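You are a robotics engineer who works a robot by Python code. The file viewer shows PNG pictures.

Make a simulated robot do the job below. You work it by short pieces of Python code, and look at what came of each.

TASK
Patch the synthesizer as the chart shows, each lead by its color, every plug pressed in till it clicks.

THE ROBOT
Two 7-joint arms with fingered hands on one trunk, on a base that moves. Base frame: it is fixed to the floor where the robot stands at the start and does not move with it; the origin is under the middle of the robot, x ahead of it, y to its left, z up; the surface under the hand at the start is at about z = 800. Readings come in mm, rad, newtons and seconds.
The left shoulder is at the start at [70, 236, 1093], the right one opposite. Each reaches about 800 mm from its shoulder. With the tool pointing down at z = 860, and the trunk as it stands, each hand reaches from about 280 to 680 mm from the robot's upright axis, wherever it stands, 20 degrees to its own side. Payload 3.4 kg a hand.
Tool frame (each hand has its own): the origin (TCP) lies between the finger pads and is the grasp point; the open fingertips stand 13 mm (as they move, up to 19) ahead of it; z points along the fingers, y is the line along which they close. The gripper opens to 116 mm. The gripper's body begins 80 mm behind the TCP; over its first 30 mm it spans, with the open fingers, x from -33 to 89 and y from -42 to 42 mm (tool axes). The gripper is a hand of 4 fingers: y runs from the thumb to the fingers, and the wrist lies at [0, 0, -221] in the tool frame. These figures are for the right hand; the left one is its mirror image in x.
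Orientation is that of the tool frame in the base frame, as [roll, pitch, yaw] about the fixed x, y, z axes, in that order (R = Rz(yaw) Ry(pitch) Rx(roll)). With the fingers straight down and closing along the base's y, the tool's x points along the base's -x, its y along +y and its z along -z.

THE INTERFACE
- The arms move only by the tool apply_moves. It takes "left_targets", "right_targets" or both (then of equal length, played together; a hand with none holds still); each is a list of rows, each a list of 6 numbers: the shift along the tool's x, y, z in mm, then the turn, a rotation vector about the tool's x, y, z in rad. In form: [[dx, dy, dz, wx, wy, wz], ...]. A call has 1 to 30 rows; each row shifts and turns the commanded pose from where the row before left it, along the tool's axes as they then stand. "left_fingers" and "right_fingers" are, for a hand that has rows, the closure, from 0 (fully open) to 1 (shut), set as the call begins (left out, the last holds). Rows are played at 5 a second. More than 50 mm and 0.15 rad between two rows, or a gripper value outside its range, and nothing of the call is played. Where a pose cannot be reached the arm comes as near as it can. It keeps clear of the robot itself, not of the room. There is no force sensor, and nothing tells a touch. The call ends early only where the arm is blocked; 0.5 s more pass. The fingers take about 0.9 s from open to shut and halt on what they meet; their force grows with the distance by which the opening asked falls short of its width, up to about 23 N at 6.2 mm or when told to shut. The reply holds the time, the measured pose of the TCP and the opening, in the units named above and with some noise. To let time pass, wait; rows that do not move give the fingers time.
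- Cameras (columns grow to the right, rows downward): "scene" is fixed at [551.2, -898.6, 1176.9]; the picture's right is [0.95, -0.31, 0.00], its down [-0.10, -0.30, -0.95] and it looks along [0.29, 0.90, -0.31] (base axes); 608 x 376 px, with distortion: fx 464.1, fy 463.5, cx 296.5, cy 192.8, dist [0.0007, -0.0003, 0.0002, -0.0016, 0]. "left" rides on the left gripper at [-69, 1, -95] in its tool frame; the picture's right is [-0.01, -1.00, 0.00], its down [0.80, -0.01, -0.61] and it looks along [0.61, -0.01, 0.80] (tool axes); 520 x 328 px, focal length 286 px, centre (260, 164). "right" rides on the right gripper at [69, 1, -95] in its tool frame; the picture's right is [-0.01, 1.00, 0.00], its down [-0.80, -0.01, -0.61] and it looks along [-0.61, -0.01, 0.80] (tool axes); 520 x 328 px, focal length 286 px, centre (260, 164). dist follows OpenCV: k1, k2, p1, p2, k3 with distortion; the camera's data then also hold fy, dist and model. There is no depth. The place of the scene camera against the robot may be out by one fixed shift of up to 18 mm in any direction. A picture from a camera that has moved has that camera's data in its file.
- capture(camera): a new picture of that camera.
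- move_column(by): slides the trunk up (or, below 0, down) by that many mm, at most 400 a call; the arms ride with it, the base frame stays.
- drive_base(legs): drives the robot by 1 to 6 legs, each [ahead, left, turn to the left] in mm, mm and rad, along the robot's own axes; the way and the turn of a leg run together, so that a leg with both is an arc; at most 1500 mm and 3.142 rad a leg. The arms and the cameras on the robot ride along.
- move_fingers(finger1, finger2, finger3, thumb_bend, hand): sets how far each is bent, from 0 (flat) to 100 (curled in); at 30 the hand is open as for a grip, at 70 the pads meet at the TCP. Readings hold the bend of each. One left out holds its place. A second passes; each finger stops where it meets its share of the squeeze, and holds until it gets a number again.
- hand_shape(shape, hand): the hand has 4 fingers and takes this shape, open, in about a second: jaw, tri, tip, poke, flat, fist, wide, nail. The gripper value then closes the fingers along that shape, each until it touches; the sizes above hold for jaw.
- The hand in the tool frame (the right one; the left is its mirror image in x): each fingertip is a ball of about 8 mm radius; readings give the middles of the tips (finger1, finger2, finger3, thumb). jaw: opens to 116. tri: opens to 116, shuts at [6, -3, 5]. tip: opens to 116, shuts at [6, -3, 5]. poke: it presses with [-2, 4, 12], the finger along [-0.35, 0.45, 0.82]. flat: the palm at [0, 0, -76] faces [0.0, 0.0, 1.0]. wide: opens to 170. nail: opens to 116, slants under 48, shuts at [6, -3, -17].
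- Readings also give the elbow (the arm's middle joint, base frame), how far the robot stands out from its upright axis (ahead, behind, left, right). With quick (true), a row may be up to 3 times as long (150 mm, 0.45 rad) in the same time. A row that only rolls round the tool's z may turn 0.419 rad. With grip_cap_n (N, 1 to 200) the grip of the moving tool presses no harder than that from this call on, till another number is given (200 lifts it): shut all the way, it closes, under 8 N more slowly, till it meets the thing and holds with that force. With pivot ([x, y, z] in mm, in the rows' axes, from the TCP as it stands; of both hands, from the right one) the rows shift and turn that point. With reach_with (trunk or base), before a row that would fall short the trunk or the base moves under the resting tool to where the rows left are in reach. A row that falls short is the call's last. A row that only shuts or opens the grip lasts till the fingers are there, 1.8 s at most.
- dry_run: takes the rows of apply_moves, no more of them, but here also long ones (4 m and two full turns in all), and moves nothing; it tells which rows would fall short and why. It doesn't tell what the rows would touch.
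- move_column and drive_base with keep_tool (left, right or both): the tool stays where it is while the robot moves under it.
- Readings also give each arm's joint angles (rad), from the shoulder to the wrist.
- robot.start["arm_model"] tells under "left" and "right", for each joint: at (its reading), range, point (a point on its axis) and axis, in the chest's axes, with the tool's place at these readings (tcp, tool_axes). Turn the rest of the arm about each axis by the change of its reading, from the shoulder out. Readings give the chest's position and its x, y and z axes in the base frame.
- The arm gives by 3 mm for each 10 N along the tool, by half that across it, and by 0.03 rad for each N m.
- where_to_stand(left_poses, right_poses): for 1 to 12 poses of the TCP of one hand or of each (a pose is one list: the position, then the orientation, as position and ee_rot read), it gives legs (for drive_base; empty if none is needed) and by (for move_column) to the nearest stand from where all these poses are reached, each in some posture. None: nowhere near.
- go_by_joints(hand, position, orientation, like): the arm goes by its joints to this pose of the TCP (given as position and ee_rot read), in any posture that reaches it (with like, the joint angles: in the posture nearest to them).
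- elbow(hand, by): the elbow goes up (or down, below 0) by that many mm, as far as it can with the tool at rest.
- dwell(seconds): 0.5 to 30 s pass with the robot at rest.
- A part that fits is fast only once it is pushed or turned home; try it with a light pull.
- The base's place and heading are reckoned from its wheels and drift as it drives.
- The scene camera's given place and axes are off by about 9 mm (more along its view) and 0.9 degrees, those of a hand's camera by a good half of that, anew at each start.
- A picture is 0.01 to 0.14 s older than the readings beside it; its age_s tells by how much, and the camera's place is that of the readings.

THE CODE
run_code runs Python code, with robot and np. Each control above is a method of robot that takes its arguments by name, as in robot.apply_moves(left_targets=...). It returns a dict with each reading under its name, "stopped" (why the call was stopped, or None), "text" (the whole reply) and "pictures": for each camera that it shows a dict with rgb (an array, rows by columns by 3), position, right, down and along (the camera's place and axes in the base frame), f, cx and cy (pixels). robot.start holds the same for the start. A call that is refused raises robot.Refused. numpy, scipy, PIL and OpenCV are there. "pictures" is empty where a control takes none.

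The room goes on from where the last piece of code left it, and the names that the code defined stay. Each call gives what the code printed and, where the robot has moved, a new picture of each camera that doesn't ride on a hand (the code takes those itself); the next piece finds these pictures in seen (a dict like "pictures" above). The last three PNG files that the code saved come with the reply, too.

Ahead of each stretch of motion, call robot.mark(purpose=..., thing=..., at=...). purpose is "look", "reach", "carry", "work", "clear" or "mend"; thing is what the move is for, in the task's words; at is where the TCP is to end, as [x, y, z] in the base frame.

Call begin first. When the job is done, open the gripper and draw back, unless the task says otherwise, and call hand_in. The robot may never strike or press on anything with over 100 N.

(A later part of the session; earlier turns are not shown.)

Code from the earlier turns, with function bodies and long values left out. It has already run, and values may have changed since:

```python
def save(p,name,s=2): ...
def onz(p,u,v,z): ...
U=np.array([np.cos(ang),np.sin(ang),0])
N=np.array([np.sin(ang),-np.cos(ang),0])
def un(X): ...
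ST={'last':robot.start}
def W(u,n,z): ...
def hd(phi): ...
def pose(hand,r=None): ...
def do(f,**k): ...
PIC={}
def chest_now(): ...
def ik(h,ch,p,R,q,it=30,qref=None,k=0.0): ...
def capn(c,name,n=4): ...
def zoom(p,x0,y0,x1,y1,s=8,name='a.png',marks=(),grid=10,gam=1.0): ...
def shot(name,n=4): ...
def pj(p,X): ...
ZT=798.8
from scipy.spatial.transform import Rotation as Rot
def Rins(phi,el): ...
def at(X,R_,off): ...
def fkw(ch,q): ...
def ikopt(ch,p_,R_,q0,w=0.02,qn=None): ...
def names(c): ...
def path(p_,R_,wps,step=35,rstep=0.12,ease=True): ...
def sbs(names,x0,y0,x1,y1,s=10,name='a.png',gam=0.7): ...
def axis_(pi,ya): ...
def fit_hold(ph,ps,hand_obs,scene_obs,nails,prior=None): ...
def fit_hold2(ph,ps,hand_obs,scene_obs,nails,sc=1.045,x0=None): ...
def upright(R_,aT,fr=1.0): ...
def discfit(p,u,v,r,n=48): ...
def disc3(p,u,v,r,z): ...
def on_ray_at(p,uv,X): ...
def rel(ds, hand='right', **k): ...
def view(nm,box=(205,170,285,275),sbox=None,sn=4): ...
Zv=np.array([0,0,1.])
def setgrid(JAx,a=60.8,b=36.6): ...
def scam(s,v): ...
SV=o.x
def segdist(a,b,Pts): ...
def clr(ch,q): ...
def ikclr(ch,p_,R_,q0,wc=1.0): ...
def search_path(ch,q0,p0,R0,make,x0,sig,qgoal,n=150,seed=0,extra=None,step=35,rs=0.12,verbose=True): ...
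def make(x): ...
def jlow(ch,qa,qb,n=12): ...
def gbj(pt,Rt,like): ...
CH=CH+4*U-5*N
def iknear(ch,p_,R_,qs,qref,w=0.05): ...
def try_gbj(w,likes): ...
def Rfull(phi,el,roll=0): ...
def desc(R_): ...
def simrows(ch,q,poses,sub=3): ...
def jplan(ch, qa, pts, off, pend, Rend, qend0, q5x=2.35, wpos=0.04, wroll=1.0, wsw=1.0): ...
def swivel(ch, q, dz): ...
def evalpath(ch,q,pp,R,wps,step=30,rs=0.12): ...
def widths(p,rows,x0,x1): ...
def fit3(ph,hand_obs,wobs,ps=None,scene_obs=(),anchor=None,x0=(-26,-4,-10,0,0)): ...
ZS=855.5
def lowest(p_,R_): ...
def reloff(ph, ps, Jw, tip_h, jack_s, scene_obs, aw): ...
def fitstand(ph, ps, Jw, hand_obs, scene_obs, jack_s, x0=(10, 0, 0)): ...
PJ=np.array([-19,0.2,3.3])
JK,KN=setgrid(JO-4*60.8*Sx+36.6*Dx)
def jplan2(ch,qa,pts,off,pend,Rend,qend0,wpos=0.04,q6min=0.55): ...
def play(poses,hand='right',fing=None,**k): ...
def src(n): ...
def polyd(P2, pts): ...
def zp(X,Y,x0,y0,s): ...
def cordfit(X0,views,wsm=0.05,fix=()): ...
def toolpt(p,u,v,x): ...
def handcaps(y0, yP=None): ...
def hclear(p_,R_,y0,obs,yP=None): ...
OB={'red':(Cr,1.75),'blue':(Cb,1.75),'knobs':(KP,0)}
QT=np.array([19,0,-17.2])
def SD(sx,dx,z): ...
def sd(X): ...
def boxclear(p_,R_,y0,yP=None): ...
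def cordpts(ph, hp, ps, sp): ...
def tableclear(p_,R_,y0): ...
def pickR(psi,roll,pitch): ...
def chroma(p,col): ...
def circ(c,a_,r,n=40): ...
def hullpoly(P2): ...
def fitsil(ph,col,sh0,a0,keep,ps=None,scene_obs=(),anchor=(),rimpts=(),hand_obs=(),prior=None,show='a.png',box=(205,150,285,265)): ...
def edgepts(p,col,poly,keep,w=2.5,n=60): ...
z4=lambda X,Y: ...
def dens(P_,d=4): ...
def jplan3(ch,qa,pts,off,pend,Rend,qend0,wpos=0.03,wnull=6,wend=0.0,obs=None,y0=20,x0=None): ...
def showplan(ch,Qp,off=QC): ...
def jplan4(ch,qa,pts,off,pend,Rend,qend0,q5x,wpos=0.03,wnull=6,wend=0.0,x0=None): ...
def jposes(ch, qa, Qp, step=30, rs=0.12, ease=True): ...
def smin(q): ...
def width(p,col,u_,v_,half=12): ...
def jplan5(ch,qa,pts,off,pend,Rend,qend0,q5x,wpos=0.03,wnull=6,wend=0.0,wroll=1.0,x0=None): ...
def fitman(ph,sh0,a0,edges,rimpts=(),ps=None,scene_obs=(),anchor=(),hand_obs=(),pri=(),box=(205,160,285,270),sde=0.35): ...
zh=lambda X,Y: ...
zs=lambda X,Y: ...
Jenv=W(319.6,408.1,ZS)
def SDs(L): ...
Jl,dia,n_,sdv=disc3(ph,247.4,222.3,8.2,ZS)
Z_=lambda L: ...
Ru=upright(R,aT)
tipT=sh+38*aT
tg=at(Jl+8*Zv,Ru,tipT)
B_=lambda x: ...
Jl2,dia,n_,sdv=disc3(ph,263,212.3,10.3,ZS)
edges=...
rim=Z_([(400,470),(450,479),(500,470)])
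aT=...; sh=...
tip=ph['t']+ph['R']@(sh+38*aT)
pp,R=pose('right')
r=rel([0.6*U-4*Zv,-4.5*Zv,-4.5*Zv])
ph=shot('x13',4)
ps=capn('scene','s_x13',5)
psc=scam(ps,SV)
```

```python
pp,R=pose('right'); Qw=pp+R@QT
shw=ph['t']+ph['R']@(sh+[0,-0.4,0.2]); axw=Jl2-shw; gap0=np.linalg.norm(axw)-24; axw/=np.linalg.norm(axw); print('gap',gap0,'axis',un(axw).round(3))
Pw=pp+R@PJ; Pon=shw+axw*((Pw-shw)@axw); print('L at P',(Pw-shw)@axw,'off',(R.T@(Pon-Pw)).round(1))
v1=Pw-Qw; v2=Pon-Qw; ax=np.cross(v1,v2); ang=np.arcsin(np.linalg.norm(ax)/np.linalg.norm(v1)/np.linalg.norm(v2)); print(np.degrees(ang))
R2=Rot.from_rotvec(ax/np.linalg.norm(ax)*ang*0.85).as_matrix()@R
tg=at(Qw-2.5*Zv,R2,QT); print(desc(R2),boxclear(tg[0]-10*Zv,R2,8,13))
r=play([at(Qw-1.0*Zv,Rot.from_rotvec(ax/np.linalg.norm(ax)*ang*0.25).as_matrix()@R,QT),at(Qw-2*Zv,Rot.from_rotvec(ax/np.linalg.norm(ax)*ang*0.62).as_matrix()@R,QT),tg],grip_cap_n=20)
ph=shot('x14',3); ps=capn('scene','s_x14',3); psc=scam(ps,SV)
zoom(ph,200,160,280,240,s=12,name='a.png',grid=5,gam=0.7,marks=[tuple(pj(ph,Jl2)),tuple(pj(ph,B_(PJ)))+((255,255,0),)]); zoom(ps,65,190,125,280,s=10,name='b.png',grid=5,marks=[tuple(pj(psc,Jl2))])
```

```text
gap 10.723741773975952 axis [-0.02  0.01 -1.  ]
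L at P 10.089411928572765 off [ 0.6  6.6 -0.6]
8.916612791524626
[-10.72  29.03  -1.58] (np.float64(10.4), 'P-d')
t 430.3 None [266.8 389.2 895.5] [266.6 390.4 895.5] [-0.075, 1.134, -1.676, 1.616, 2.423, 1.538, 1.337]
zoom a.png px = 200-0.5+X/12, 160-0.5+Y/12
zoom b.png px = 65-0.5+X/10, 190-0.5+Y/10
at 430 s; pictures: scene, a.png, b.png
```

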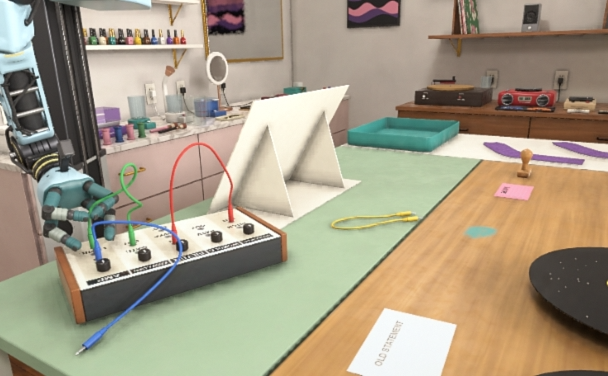

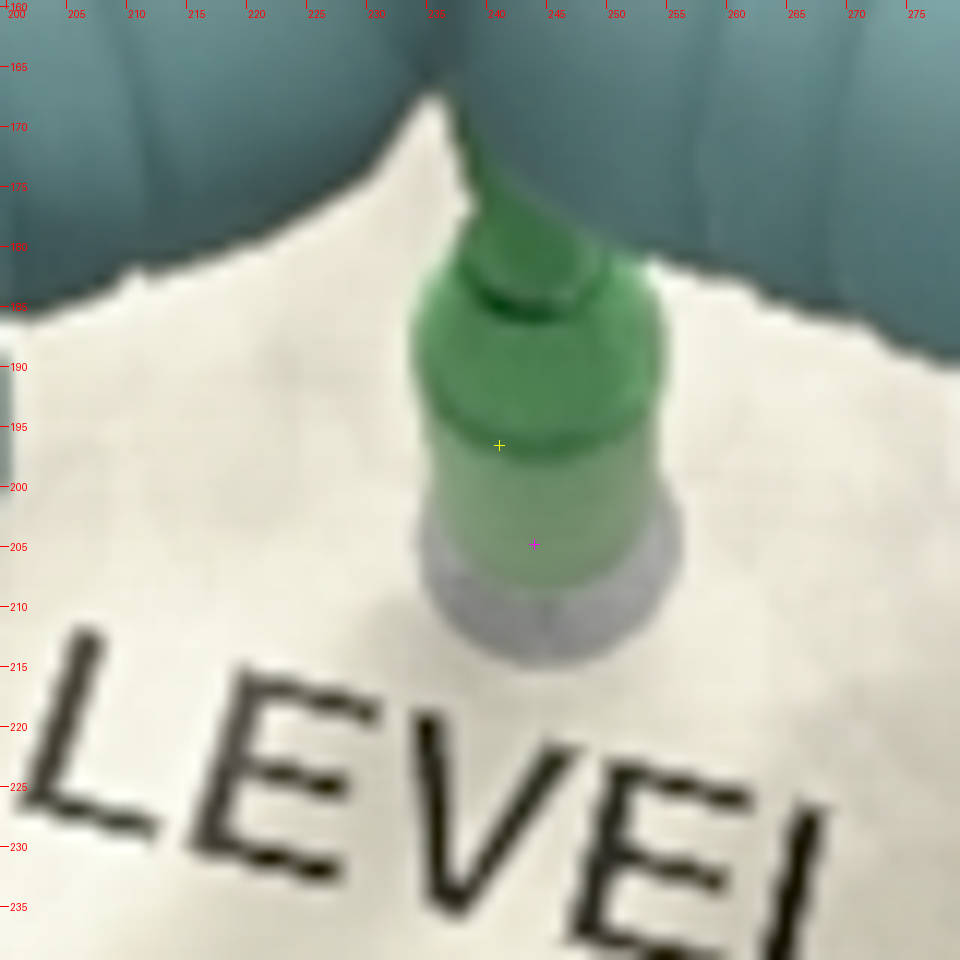

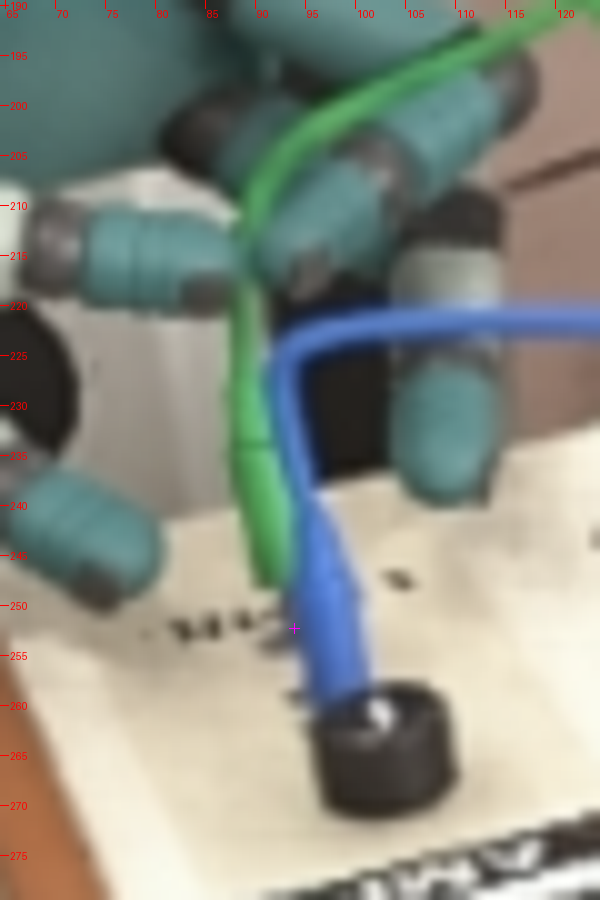

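```python
r=do(robot.move_fingers,finger2=76,finger3=76,hand='right'); print(r['t'],r['right_fingertips'],r['right_bend'])
ph=shot('x15',3); ps=capn('scene','s_x15',3); psc=scam(ps,SV)
zoom(ph,200,160,280,240,s=12,name='a.png',grid=5,gam=0.7,marks=[tuple(pj(ph,Jl2))]); zoom(ps,65,190,125,280,s=10,name='b.png',grid=5,marks=[tuple(pj(psc,Jl2))])
pp,R=pose('right'); print('P height',(pp+R@PJ)[2]-ZS)
```

```text
431.4 [[19.0, 9.1, -17.1], [-18.6, 10.6, 1.6], [-19.0, -10.3, 3.0], [18.8, -6.6, -17.1]] [75.0, 69.0, 70.0, 55.0]
zoom a.png px = 200-0.5+X/12, 160-0.5+Y/12
zoom b.png px = 65-0.5+X/10, 190-0.5+Y/10
P height 21.70708150816904
at 431 s; pictures: scene, a.png, b.png
```

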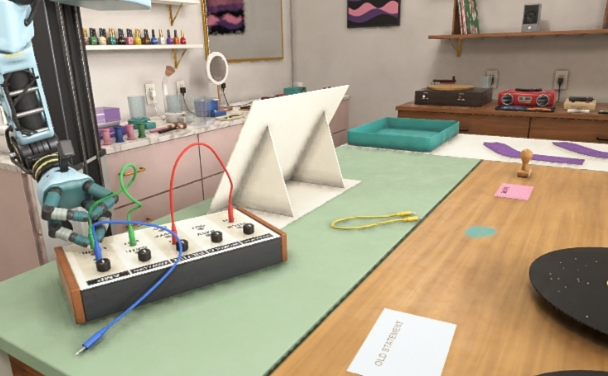

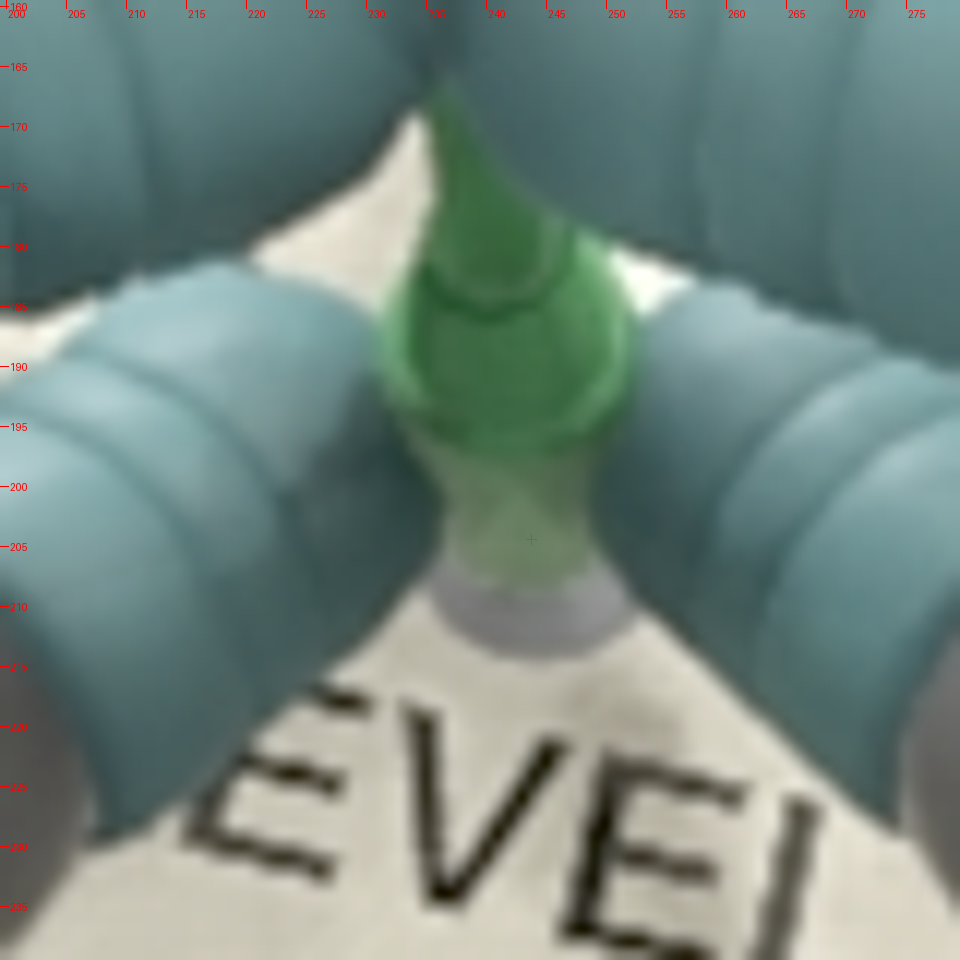

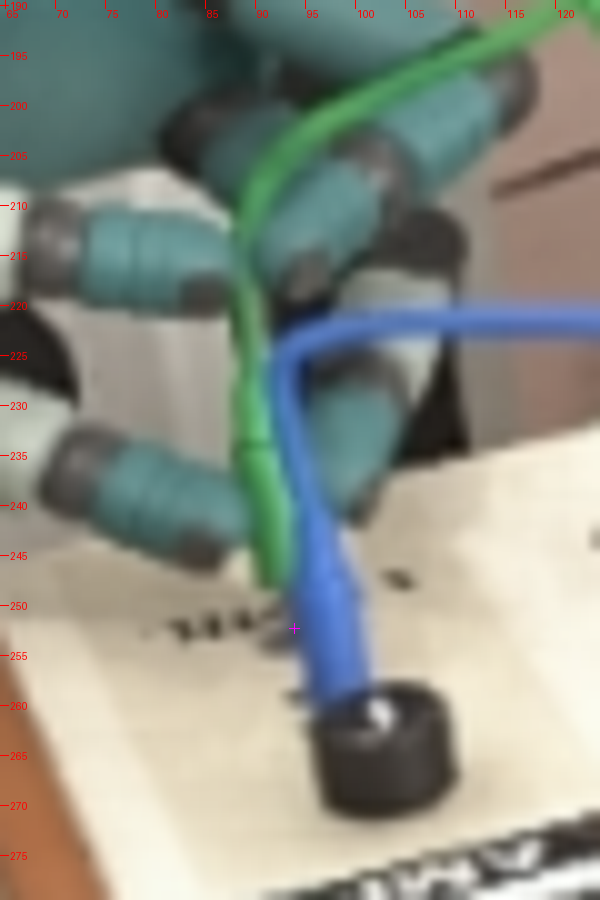

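```python
robot.mark(purpose='work',thing='green plug into AMP LEVEL',at=[float(x) for x in pp-11*Zv])
r=rel([-3*Zv,-4.5*Zv,-4*Zv])
ph=shot('x16',3); ps=capn('scene','s_x16',4); psc=scam(ps,SV)
zoom(ph,200,160,280,240,s=12,name='a.png',grid=5,gam=0.7,marks=[tuple(pj(ph,Jl2))]); zoom(ps,65,190,145,280,s=10,name='b.png',grid=5,marks=[tuple(pj(psc,Jl2))])
pp,R=pose('right'); print('P height',(pp+R@PJ)[2]-ZS)
```

```text
t 432.6 None un [265.6 390.3 886.3] tips [[19.0, 9.1, -17.1], [-18.6, 10.6, 1.6], [-19.1, -8.9, 1.0], [18.9, -6.3, -17.0]]
zoom a.png px = 200-0.5+X/12, 160-0.5+Y/12
zoom b.png px = 65-0.5+X/10, 190-0.5+Y/10
P height 12.60126900593184
at 433 s; pictures: scene, a.png, b.png
```

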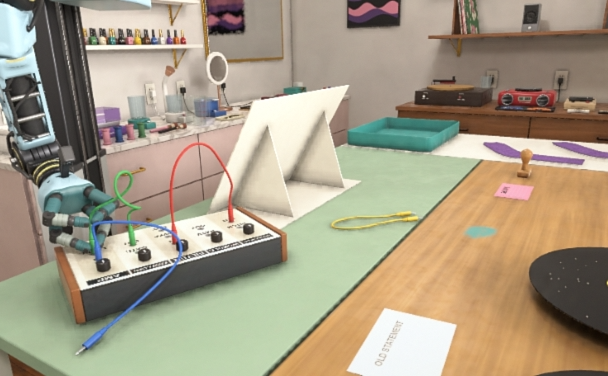

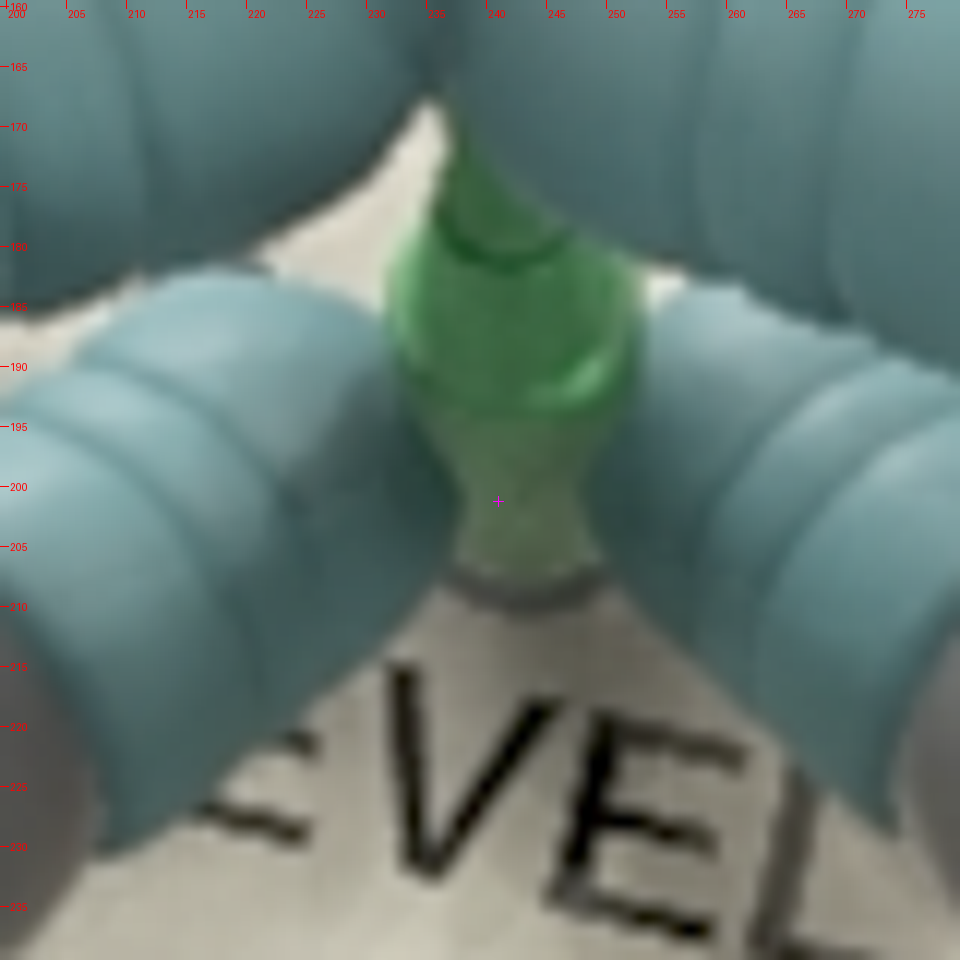

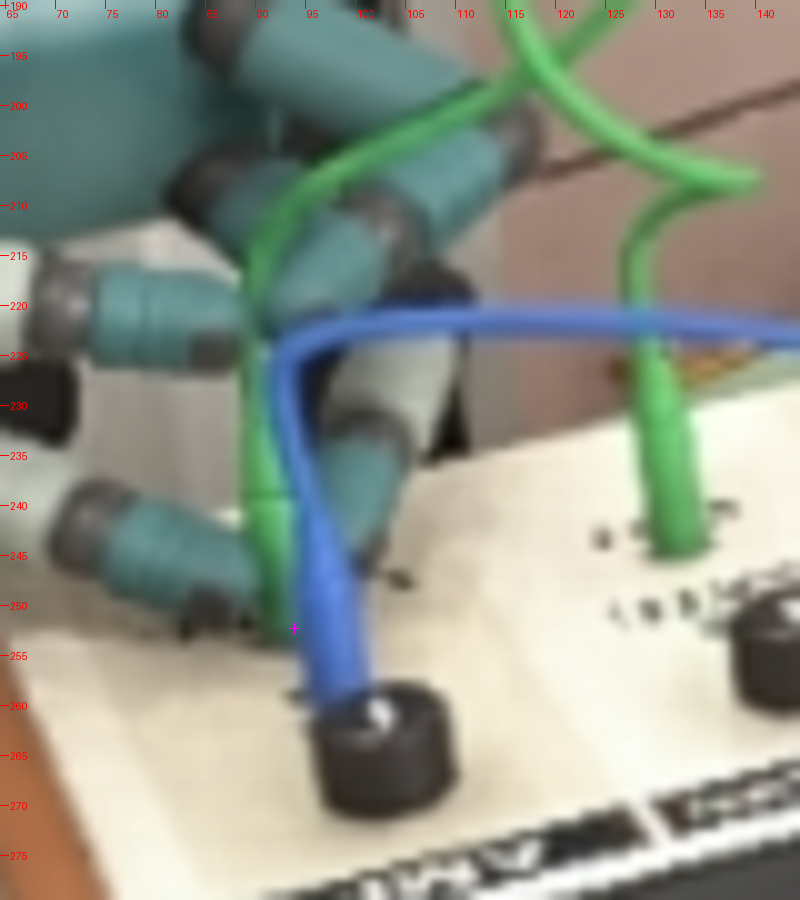

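```python
r=rel([-2*Zv])
ph1=shot('x17',3); ps1=capn('scene','s_x17',4)
robot.mark(purpose='work',thing='light pull on the green plug in AMP LEVEL',at=[float(x) for x in pose('right')[0]+3*Zv])
r=rel([3.2*Zv,3.2*Zv])
ph2=shot('x18',3); ps2=capn('scene','s_x18',4)
sbs(['x16','x17','x18'],222,170,262,222,s=10,name='a.png'); sbs(['s_x16','s_x17','s_x18'],78,215,108,265,s=13,name='b.png')
```

```text
t 433.2 None un [265.5 390.2 884.2] tips [[19.0, 9.1, -17.1], [-18.6, 10.6, 1.6], [-19.1, -8.9, 1.0], [18.9, -6.3, -17.0]]
t 434.0 None un [265.6 390.7 886.6] tips [[19.0, 9.1, -17.1], [-18.6, 10.6, 1.6], [-19.1, -8.9, 1.0], [18.9, -6.3, -17.0]]
at 434 s; pictures: scene, a.png, b.png
```

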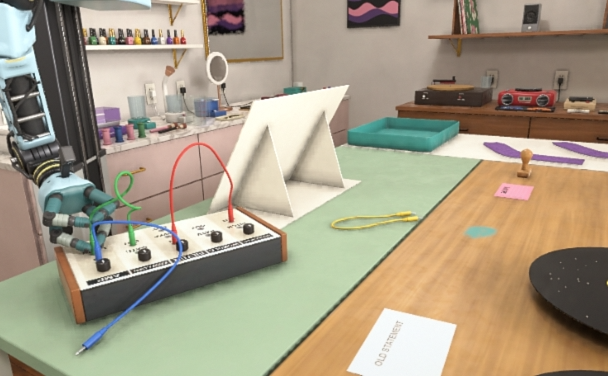

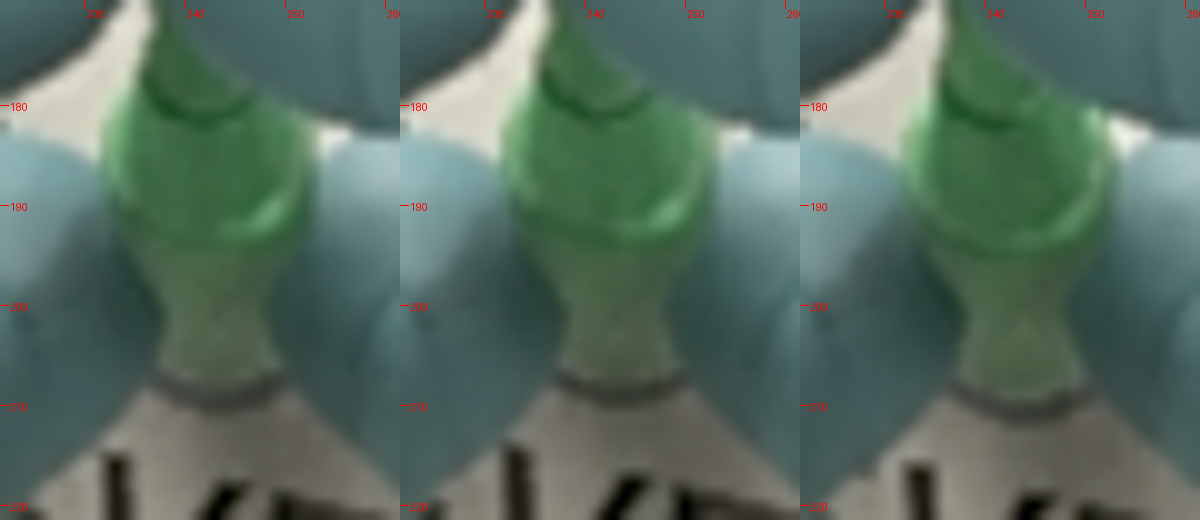

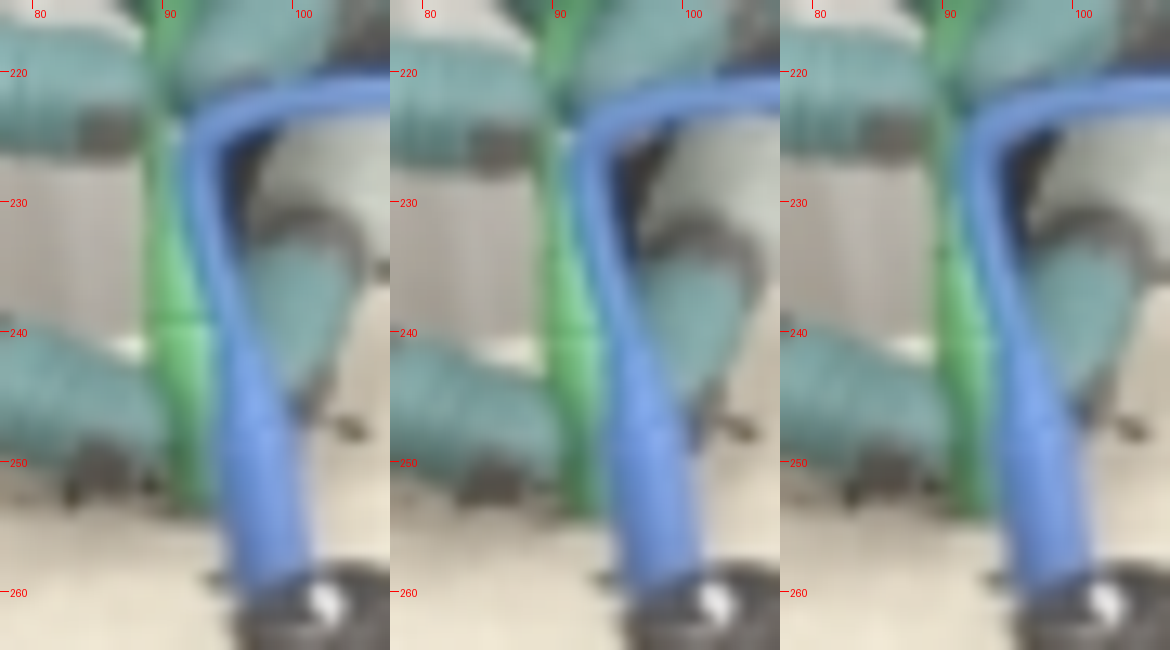

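```python
ps=capn('scene','s_y0',8); psc=scam(ps,SV)
zoom(ps,320,195,430,240,s=11,name='a.png',grid=10); zoom(ps,200,70,380,240,s=6,name='b.png',grid=10)
print(type(CH),np.array(CH).shape); CHa=np.array(CH); print([un(x).round(0) for x in CHa[::max(1,len(CHa)//12)]])
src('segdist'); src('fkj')
print([k for k in PIC.keys()])
```

```text
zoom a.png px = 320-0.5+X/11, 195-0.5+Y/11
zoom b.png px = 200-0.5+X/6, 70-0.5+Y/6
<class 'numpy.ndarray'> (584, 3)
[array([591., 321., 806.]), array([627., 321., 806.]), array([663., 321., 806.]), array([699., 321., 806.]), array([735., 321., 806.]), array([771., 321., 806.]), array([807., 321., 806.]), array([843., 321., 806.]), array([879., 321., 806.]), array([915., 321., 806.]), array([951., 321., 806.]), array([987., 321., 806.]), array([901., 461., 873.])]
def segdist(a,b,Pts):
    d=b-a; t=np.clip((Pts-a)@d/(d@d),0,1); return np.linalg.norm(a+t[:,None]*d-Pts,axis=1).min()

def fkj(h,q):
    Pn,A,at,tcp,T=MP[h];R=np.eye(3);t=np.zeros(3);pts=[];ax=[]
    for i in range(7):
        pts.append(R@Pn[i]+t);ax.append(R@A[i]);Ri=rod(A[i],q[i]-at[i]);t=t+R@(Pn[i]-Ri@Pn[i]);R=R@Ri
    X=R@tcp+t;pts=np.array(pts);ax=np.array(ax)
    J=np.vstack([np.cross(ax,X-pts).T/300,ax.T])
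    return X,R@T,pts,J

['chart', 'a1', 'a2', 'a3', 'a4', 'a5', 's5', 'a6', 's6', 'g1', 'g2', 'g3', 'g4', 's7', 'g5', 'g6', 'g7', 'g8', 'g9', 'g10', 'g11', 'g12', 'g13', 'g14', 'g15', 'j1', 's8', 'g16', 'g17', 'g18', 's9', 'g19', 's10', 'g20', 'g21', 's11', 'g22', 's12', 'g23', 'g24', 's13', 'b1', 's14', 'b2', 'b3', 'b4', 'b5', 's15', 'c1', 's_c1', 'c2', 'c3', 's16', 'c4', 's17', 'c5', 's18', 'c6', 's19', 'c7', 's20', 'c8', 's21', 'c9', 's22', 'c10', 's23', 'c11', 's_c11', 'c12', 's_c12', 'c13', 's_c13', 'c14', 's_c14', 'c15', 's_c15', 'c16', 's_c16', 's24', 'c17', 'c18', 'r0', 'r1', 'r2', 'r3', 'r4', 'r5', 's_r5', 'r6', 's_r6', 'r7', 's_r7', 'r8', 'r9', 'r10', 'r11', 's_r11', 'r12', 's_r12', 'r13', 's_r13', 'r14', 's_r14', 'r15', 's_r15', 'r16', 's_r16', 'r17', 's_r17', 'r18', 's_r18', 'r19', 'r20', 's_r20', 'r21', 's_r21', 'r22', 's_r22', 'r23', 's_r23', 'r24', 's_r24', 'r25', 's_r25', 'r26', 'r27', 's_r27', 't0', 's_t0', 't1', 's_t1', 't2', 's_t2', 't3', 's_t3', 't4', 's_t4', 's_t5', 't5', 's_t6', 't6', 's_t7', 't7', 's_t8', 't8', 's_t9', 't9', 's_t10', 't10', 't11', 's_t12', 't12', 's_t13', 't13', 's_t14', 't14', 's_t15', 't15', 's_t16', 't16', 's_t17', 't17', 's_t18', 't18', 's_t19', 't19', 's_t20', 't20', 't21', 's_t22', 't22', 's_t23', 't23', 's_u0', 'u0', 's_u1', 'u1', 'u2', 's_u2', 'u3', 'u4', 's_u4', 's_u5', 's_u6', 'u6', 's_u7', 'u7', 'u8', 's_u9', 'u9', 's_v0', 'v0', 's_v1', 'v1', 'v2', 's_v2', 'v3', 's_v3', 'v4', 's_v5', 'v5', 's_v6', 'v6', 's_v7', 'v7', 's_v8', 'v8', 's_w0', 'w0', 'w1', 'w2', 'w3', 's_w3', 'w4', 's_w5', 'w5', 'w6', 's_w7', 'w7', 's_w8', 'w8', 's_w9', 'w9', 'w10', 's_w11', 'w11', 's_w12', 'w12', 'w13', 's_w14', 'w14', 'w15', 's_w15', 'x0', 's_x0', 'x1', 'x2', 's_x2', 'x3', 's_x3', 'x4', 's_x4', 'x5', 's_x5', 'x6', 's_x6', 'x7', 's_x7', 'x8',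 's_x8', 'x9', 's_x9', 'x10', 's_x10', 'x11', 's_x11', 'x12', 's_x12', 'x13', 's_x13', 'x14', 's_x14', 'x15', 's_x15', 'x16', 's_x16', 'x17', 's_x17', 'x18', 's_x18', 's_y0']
at 434 s; pictures: a.png, b.png
```

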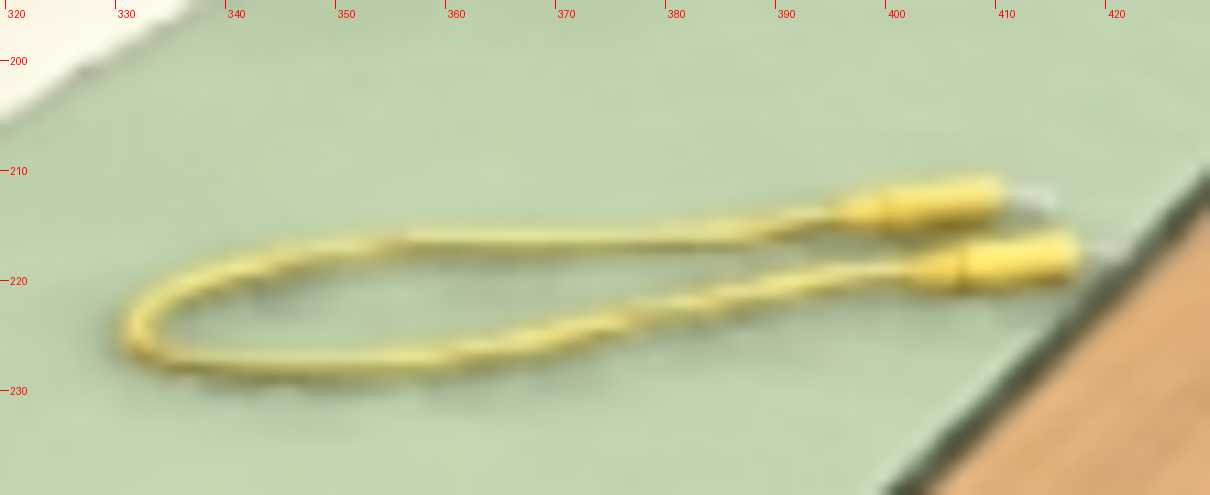

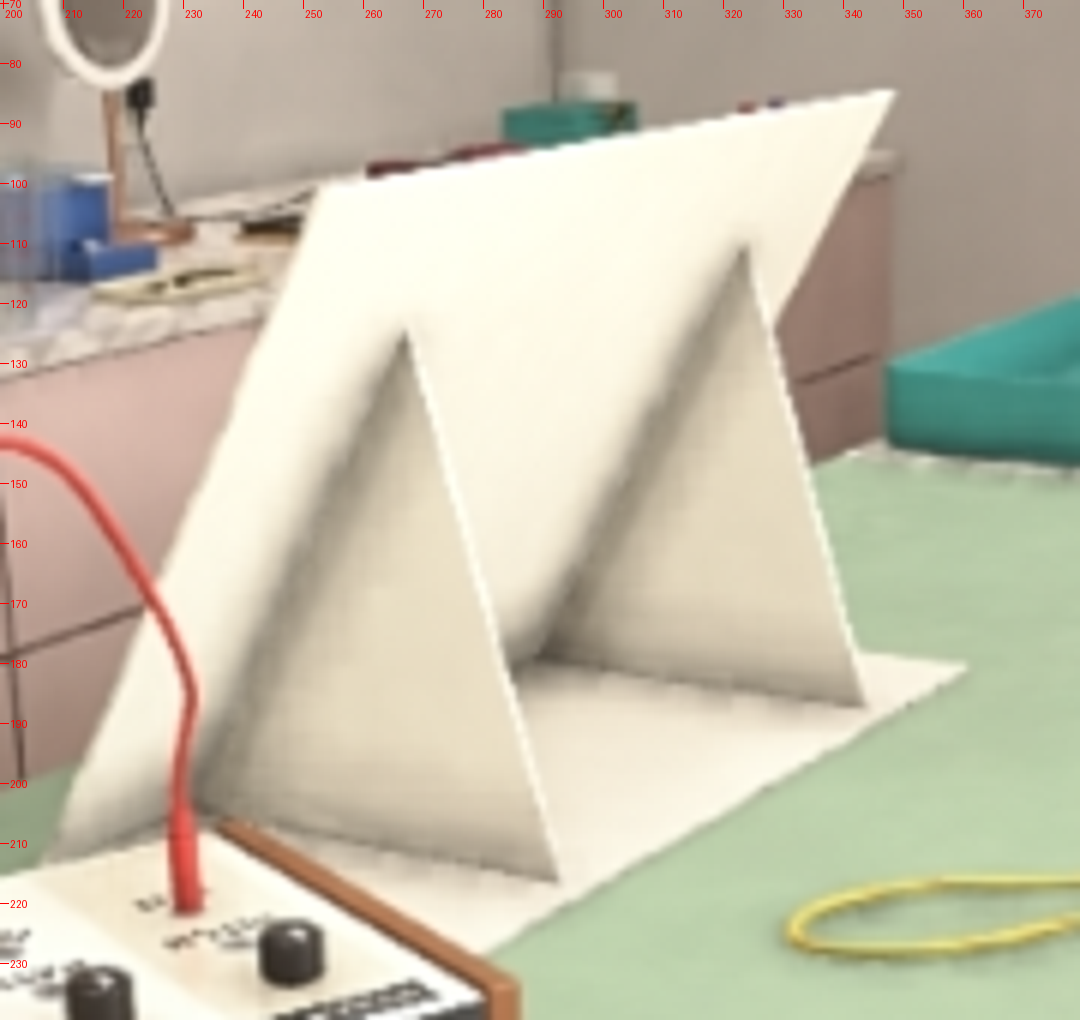

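```python
Zy=lambda X,Y:zp(X,Y,320,195,11)
ypx=[(1055,200),(1000,197),(885,208),(835,214),(760,231),(680,238),(560,239),(420,238),(300,255),(200,282),(150,305),(133,330),(160,353),(230,362),(340,364),(460,355),(560,333),(660,310),(780,285),(850,274),(905,270),(962,265),(1078,253),(1130,249)]
Yw=np.array([onz(psc,*Zy(*x),ZT+(4.75 if i<4 or i>19 else 2)) for i,x in enumerate(ypx)])
print([tuple(un(x).round(0)[:2]) for x in Yw]); print('len',np.linalg.norm(np.diff(Yw[3:21],axis=0),axis=1).sum())
Zc=lambda X,Y:zp(X,Y,200,70,6)
for nm,x in [('plate back far',(968,664)),('plate back',(490,950)),('strut foot',(560,882)),('strut2 foot',(865,706)),('front corner',(45,858))]: print(nm,un(onz(psc,*Zc(*x),ZT+1)).round(0))
C=np.array([un(x) for x in CHa]); e=C[C[:,0]<595]; print(e[np.argsort(e[:,2])][[0,-1]].round(0), C[:,1].max(), C[:,2].max())
import matplotlib; matplotlib.use('Agg')
```

```text
[(np.float64(822.0), np.float64(720.0)), (np.float64(819.0), np.float64(710.0)), (np.float64(802.0), np.float64(692.0)), (np.float64(793.0), np.float64(685.0)), (np.float64(784.0), np.float64(673.0)), (np.float64(773.0), np.float64(661.0)), (np.float64(761.0), np.float64(641.0)), (np.float64(747.0), np.float64(616.0)), (np.float64(727.0), np.float64(600.0)), (np.float64(705.0), np.float64(589.0)), (np.float64(689.0), np.float64(587.0)), (np.float64(676.0), np.float64(590.0)), (np.float64(668.0), np.float64(600.0)), (np.float64(671.0), np.float64(614.0)), (np.float64(680.0), np.float64(632.0)), (np.float64(695.0), np.float64(649.0)), (np.float64(715.0), np.float64(661.0)), (np.float64(735.0), np.float64(673.0)), (np.float64(758.0), np.float64(688.0)), (np.float64(771.0), np.float64(697.0)), (np.float64(771.0), np.float64(708.0)), (np.float64(779.0), np.float64(717.0)), (np.float64(796.0), np.float64(734.0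)), (np.float64(803.0), np.float64(742.0))]
len 334.20686360750864
plate back far [1007.  501.  800.]
plate back [610. 507. 800.]
strut foot [678. 492. 800.]
strut2 foot [926. 490. 800.]
front corner [602. 305. 800.]
[[ 591.  321.  806.]
 [ 591.  462. 1059.]] 482.00000000000006 1059.0
Traceback (most recent call last):
  File "code311", line 8, in <module>
    import matplotlib; matplotlib.use('Agg')
    ^^^^^^^^^^^^^^^^^
ModuleNotFoundError: No module named 'matplotlib'
at 434 s; pictures: none, as the robot has not moved
```

```python
def chest_at(u,n,phi,z):
    h=hd(phi); l=np.cross(Zv,h); return (W(u,n,z)+4*l*0,np.column_stack([h,l,Zv]))
print(un(chest_now()[0]))
Qy=W(762,691,ZT+9)
qb2=np.array([0.36,1.33,-1.11,1.0,1.2,-0.9,-1.6])
import itertools
out=[]
for u_,phi in [(592,34),(640,34),(700,34),(575,58),(620,50),(660,45),(700,45),(640,60),(700,60),(760,45),(760,30),(800,20)]:
    line=[]
    for z_ in (1120,1180,1240,1300):
        c_=chest_at(u_,-2,phi,z_); p_,R_=at(Qy,pickR(45,0,0),QT); best=None
        for q0 in (qb2,np.array([0.9,1.2,-0.5,0.8,0.5,-1.0,-2.0]),np.array([0.8,0.6,0.0,0.8,0.0,1.0,1.0]),np.array([0.9,0.4,1.8,0.9,-1.4,-1.3,-2.5])):
            qq,e,m=ikopt(c_,p_,R_,q0)
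            if e<0.05:
                sc=min(clr(c_,qq).min(),150)+50*min(m,0.5)
                if best is None or sc>best[0]: best=(sc,qq.round(2),clr(c_,qq).round(0),round(m,2))
        if best: print(u_,phi,z_,best[1:])
```

```text
[ 594.76   -4.64 1421.9 ]
700 34 1120 (array([ 1.38,  0.31, -1.57,  0.28, -1.57,  1.38,  1.34]), array([ 28.,   6., 239.]), np.float64(0.25))
575 58 1120 (array([ 1.37,  0.91, -1.63,  0.81, -1.51,  1.33,  1.69]), array([ 47.,  54., 239.]), np.float64(0.67))
575 58 1180 (array([ 1.22,  0.79, -1.54,  0.61, -1.53,  1.24,  1.61]), array([ 55.,  56., 239.]), np.float64(0.57))
620 50 1120 (array([ 1.39,  0.78, -1.65,  0.76, -1.51,  1.34,  1.64]), array([ 35.,  40., 239.]), np.float64(0.67))
620 50 1180 (array([ 1.24,  0.65, -1.55,  0.53, -1.55,  1.26,  1.54]), array([ 48.,  47., 239.]), np.float64(0.5))
660 45 1120 (array([ 1.4 ,  0.74, -1.66,  0.77, -1.52,  1.34,  1.6 ]), array([ 27.,  31., 239.]), np.float64(0.67))
660 45 1180 (array([ 1.25,  0.61, -1.56,  0.55, -1.56,  1.26,  1.5 ]), array([ 47.,  45., 239.]), np.float64(0.52))
700 45 1120 (array([ 1.39,  0.89, -1.65,  0.94, -1.53,  1.33,  1.62]), array([ 31.,  36., 239.]), np.float64(0.68))
700 45 1180 (array([ 1.23,  0.8 , -1.57,  0.78, -1.57,  1.24,  1.55]), array([ 55.,  54., 239.]), np.float64(0.74))
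700 45 1240 (array([ 1.1 ,  0.59, -1.46,  0.41, -1.58,  1.16,  1.37]), array([ 76.,  65., 239.]), np.float64(0.37))
640 60 1120 (array([ 1.3 ,  1.23, -1.57,  1.12, -1.54,  1.31,  1.72]), array([ 47.,  65., 239.]), np.float64(0.7))
640 60 1180 (array([ 1.12,  1.14, -1.49,  0.99, -1.55,  1.2 ,  1.68]), array([ 72.,  77., 239.]), np.float64(0.81))
640 60 1240 (array([ 0.99,  0.99, -1.43,  0.76, -1.53,  1.1 ,  1.58]), array([ 94.,  92., 239.]), np.float64(0.73))
700 60 1120 (array([ 1.16,  1.41, -1.44,  1.26, -1.55,  1.29,  1.68]), array([ 42.,  58., 239.]), np.float64(0.72))
700 60 1180 (array([ 0.99,  1.32, -1.39,  1.15, -1.54,  1.16,  1.64]), array([ 79.,  82., 239.]), np.float64(0.85))
700 60 1240 (array([ 0.86,  1.18, -1.36,  0.96, -1.52,  1.06,  1.57]), array([107., 103., 239.]), np.float64(0.92))
700 60 1300 (array([ 0.78,  0.96, -1.32,  0.62, -1.48,  0.98,  1.41]), array([121., 108., 239.]), np.float64(0.59))
760 45 1120 (array([ 1.6 , -0.01,  2.02,  1.1 , -1.82, -1.19, -2.6 ]), array([ 71.,  41., 239.]), np.float64(0.39))
760 45 1180 (array([ 1.19,  1.  , -1.54,  0.97, -1.57,  1.22,  1.54]), array([ 60.,  60., 239.]), np.float64(0.79))
760 45 1240 (array([ 1.05,  0.85, -1.47,  0.73, -1.58,  1.12,  1.44]), array([ 85.,  77., 239.]), np.float64(0.7))
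760 30 1120 (array([ 1.39,  0.45, -1.64,  0.51, -1.52,  1.36,  1.37]), array([ 26.,  10., 239.]), np.float64(0.48))
at 434 s; pictures: none, as the robot has not moved
```

```python
Jw=JK['wout']+1*U+4*N; Js=JK['sweep']+1*U+4*N; Jf=JK['fout']+1*U+4*N
qi0=np.array([-0.08,1.04,-1.51,1.62,2.45,1.63,1.19])
def rep(c_,p_,R_,q0):
    qq,e,m=ikopt(c_,p_,R_,q0); return (qq.round(2),'e%.2f m%.2f s%.2f'%(e,m,smin(qq)),clr(c_,qq).round(0))
for u_,phi in [(592,34),(590,60),(590,70),(640,60),(640,70),(690,60)]:
    print('---',u_,phi,'shoulder',un(fkw(chest_at(u_,-2,phi,1420),qi0)[2][1]).round(0))
    for z_ in (1220,1280):
        c_=chest_at(u_,-2,phi,z_); print(' pick',z_,*rep(c_,*at(Qy,pickR(45,0,0),QT),np.array([0.86,1.18,-1.36,0.96,1.62,-1.06,-1.57])))
    c_=chest_at(u_,-2,phi,1250); print(' regrip',*rep(c_,*at(SD(-60,45,835),pickR(-65,0,5),QT),np.array([0.2,1.3,-0.8,1.0,1.6,-1.0,-0.3])))
    c_=chest_at(u_,-2,phi,1425)
    for nm,J_ in (('wout',Jw),('sweep',Js)):
        for ph_i in (-25,-10):
            print(' ',nm,ph_i,*rep(c_,*at(J_+57*Zv,Rins(ph_i,26),QT),qi0))
```

```text
--- 592 34 shoulder [ 434.  185. 1420.]
 pick 1220 [ 1.17  0.09 -0.93  0.2   0.9  -1.17 -1.69] e6.24 m0.16 s0.00 [ 93.  41. 183.]
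 pick 1280 [ 1.08  0.09 -0.94  0.2   0.9  -1.05 -1.69] e8.13 m0.16 s0.00 [128.  61. 165.]
 regrip [ 0.72  1.31 -1.2   1.26  1.61 -1.07  0.04] e0.00 m0.94 s0.29 [339. 272. 281.]
  wout -25 [-0.45  0.36 -0.4   1.52  2.05  1.24  0.52] e0.00 m0.70 s0.36 [426. 143. 119.]
  wout -10 [-0.47  0.61 -0.59  1.57  2.07  1.17  0.63] e0.00 m0.68 s0.35 [438. 183. 146.]
  sweep -25 [-0.58  0.5  -0.43  1.58  2.1   1.26  0.66] e0.00 m0.57 s0.37 [453. 195. 178.]
  sweep -10 [-0.51  0.8  -0.75  1.59  2.13  1.27  0.84] e0.00 m0.65 s0.37 [452. 239. 205.]
--- 590 60 shoulder [ 530.  236. 1420.]
 pick 1220 [ 1.06  0.83 -1.38  0.59  1.54 -1.19 -1.57] e0.00 m0.56 s0.12 [ 71.  70. 239.]
 pick 1280 [ 0.95  0.58 -0.95  0.2   1.22 -1.11 -1.77] e1.12 m0.16 s0.00 [ 97.  79. 230.]
 regrip [ 0.91  1.87 -2.    1.4   2.31 -0.64 -0.33] e0.00 m0.56 s0.21 [280. 258. 281.]
  wout -25 [-0.82  0.38 -0.18  1.6   2.19  1.35  0.83] e0.00 m0.33 s0.38 [377. 143. 119.]
  wout -10 [-0.74  0.77 -0.65  1.58  2.31  1.48  1.1 ] e0.00 m0.41 s0.38 [349. 183. 146.]
  sweep -25 [-0.86  0.63 -0.46  1.58  2.37  1.5   1.13] e0.00 m0.30 s0.38 [373. 195. 178.]
  sweep -10 [-0.74  0.83 -0.83  1.53  2.35  1.54  1.31] e0.00 m0.41 s0.38 [353. 239. 205.]
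--- 590 70 shoulder [ 572.  242. 1420.]
 pick 1220 [ 0.85  1.19 -1.27  0.89  1.61 -1.12 -1.49] e0.00 m0.85 s0.20 [ 93.  94. 239.]
 pick 1280 [ 0.76  0.95 -1.13  0.54  1.56 -1.07 -1.65] e0.00 m0.50 s0.11 [102.  95. 239.]
 regrip [ 1.34  2.13 -2.34  1.33  2.2  -0.73 -0.4 ] e0.00 m0.22 s0.24 [263. 248. 281.]
  wout -25 [-0.93  0.38 -0.16  1.58  2.27  1.39  1.  ] e0.00 m0.22 s0.39 [353. 143. 119.]
  wout -10 [-0.82  0.76 -0.68  1.54  2.41  1.54  1.29] e0.00 m0.34 s0.38 [310. 183. 146.]
  sweep -25 [-0.93  0.63 -0.5   1.53  2.48  1.53  1.32] e0.00 m0.22 s0.38 [338. 195. 178.]
  sweep -10 [-0.82  0.77 -0.85  1.45  2.43  1.58  1.48] e0.00 m0.33 s0.37 [314. 239. 205.]
--- 640 60 shoulder [ 580.  236. 1420.]
 pick 1220 [ 0.99  1.04 -1.37  0.86  1.56 -1.15 -1.52] e0.00 m0.82 s0.20 [ 84.  84. 239.]
 pick 1280 [ 0.88  0.8  -1.21  0.47  1.5  -1.09 -1.71] e0.00 m0.44 s0.09 [ 97.  88. 239.]
 regrip [ 1.1   1.9  -2.2   1.28  2.39 -0.7  -0.52] e0.00 m0.36 s0.20 [259. 242. 281.]
  wout -25 [-0.86  0.61 -0.36  1.57  2.36  1.43  1.06] e0.00 m0.29 s0.38 [343. 143. 119.]
  wout -10 [-0.73  0.87 -0.79  1.53  2.38  1.5   1.29] e0.00 m0.42 s0.38 [316. 183. 146.]
  sweep -25 [-0.86  0.77 -0.61  1.52  2.47  1.5   1.33] e0.00 m0.29 s0.37 [339. 195. 178.]
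  sweep -10 [-0.74  0.88 -0.95  1.44  2.38  1.54  1.47] e0.00 m0.41 s0.37 [320. 239. 205.]
--- 640 70 shoulder [ 622.  242. 1420.]
 pick 1220 [ 0.63  1.34 -1.12  1.04  1.65 -1.07 -1.5 ] e0.00 m0.94 s0.23 [105. 106. 239.]
 pick 1280 [ 0.56  1.13 -1.04  0.78  1.6  -1.02 -1.61] e0.00 m0.74 s0.17 [117. 109. 239.]
 regrip [-1.15  1.24 -0.14  0.59  2.86 -1.03 -0.94] e4.71 m0.00 s0.07 [174. 177. 331.]
  wout -25 [-0.94  0.63 -0.41  1.53  2.48  1.47  1.27] e0.00 m0.21 s0.38 [308. 143. 119.]
  wout -10 [-0.81  0.81 -0.82  1.46  2.46  1.54  1.47] e0.00 m0.34 s0.37 [280. 183. 146.]
  sweep -25 [-0.93  0.71 -0.63  1.45  2.55  1.5   1.51] e0.00 m0.22 s0.37 [304. 195. 178.]
  sweep -10 [-0.82  0.77 -0.95  1.33  2.45  1.55  1.64] e0.00 m0.33 s0.35 [285. 239. 205.]
--- 690 60 shoulder [ 630.  236. 1420.]
 pick 1220 [ 0.87  1.2  -1.3   1.01  1.57 -1.11 -1.53] e0.00 m0.89 s0.24 [ 93.  92. 239.]
 pick 1280 [ 0.76  1.01 -1.2   0.73  1.55 -1.04 -1.66] e0.00 m0.70 s0.16 [109. 100. 239.]
 regrip [-1.15  1.41 -0.17  0.71  2.86 -0.95 -0.93] e3.36 m0.00 s0.05 [187. 185. 315.]
  wout -25 [-0.87  0.77 -0.53  1.52  2.48  1.44  1.28] e0.00 m0.29 s0.37 [309. 143. 119.]
  wout -10 [-0.73  0.92 -0.92  1.44  2.41  1.49  1.46] e0.00 m0.42 s0.36 [288. 183. 146.]
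  sweep -25 [-0.86  0.83 -0.74  1.43  2.52  1.46  1.5 ] e0.00 m0.30 s0.36 [308. 195. 178.]
  sweep -10 [-0.74  0.88 -1.05  1.31  2.4   1.51  1.63] e0.00 m0.41 s0.34 [292. 239. 205.]
at 434 s; pictures: none, as the robot has not moved
```

```python
ch=chest_now(); q=np.array(ST['last']['right_joint angles']); pp,R=pose('right'); q,_=ik('right',ch,pp,R,q)
zoom(ps,60,150,200,270,s=8,name='a.png'); save(PIC['x18'],'b.png',2)
h=R[:,2]*[1,1,0]; h/=np.linalg.norm(h)
q1,_=ik('right',ch,pp-35*h+25*Zv,R,q)
Rh=pickR(-15,0,0); ph_,_=at(W(335,600,1060),Rh,QT)
qe,e,m=ikopt(ch,ph_,Rh,np.array([0.0,1.64,-0.78,1.41,1.68,-0.95,-0.68])); print(qe.round(2),e,m)
pts_=[W(258,345,990),W(250,375,1040),W(255,430,1062),W(275,490,1068),W(303,548,1066)]
Qp=jplan4(ch,q1,pts_,QT,ph_,Rh,qe,2.4,wend=0.5)
showplan(ch,Qp,QT)
poses=jposes(ch,q,np.vstack([q1,Qp]),step=34,rs=0.135)
Qs,e=simrows(ch,q,poses); print(len(poses),e,Qs[-1].round(2),np.abs(np.diff(Qs,axis=0)).max(0).round(2),Qs.max(0).round(2))
```

```text
zoom a.png px = 60-0.5+X/8, 150-0.5+Y/8
[ 0.53  1.53 -1.    1.43  1.61 -1.1  -0.83] 1.2904841958892602e-05 0.9047464808513745
[-0.07  1.63 -1.74  2.15  2.44  1.19  0.95] [257. 348. 988.] z [-0.12  0.59 -0.8 ] x [0.24 0.79 0.56]
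[-0.07  2.03 -1.62  2.29  2.47  0.68  0.68] [ 250.  377. 1038.] z [-0.07  0.4  -0.91] x [0.52 0.79 0.31]
[-0.07  2.19 -1.39  2.16  2.36  0.14  0.53] [ 255.  432. 1060.] z [ 0.02  0.23 -0.97] x [0.82 0.56 0.14]
[ 0.09  2.09 -1.21  1.9   2.18 -0.4   0.2 ] [ 275.  490. 1068.] z [ 0.06  0.06 -1.  ] x [1.   0.05 0.06]
[ 0.15  1.85 -0.95  1.64  1.95 -0.77 -0.31] [ 304.  548. 1066.] z [ 0.05 -0.   -1.  ] x [ 0.8  -0.6   0.04]
[ 0.25  1.52 -0.7   1.43  1.59 -1.12 -0.83] [ 335.  600. 1060.] z [-0.  0. -1.] x [ 0.26 -0.97 -0.  ]
28 0.00011829597049190603 [ 0.28  1.53 -0.74  1.43  1.59 -1.11 -0.83] [0.07 0.14 0.07 0.12 0.08 0.17 0.11] [ 0.28  2.2  -0.74  2.29  2.47  1.64  1.36]
at 434 s; pictures: a.png, b.png
```

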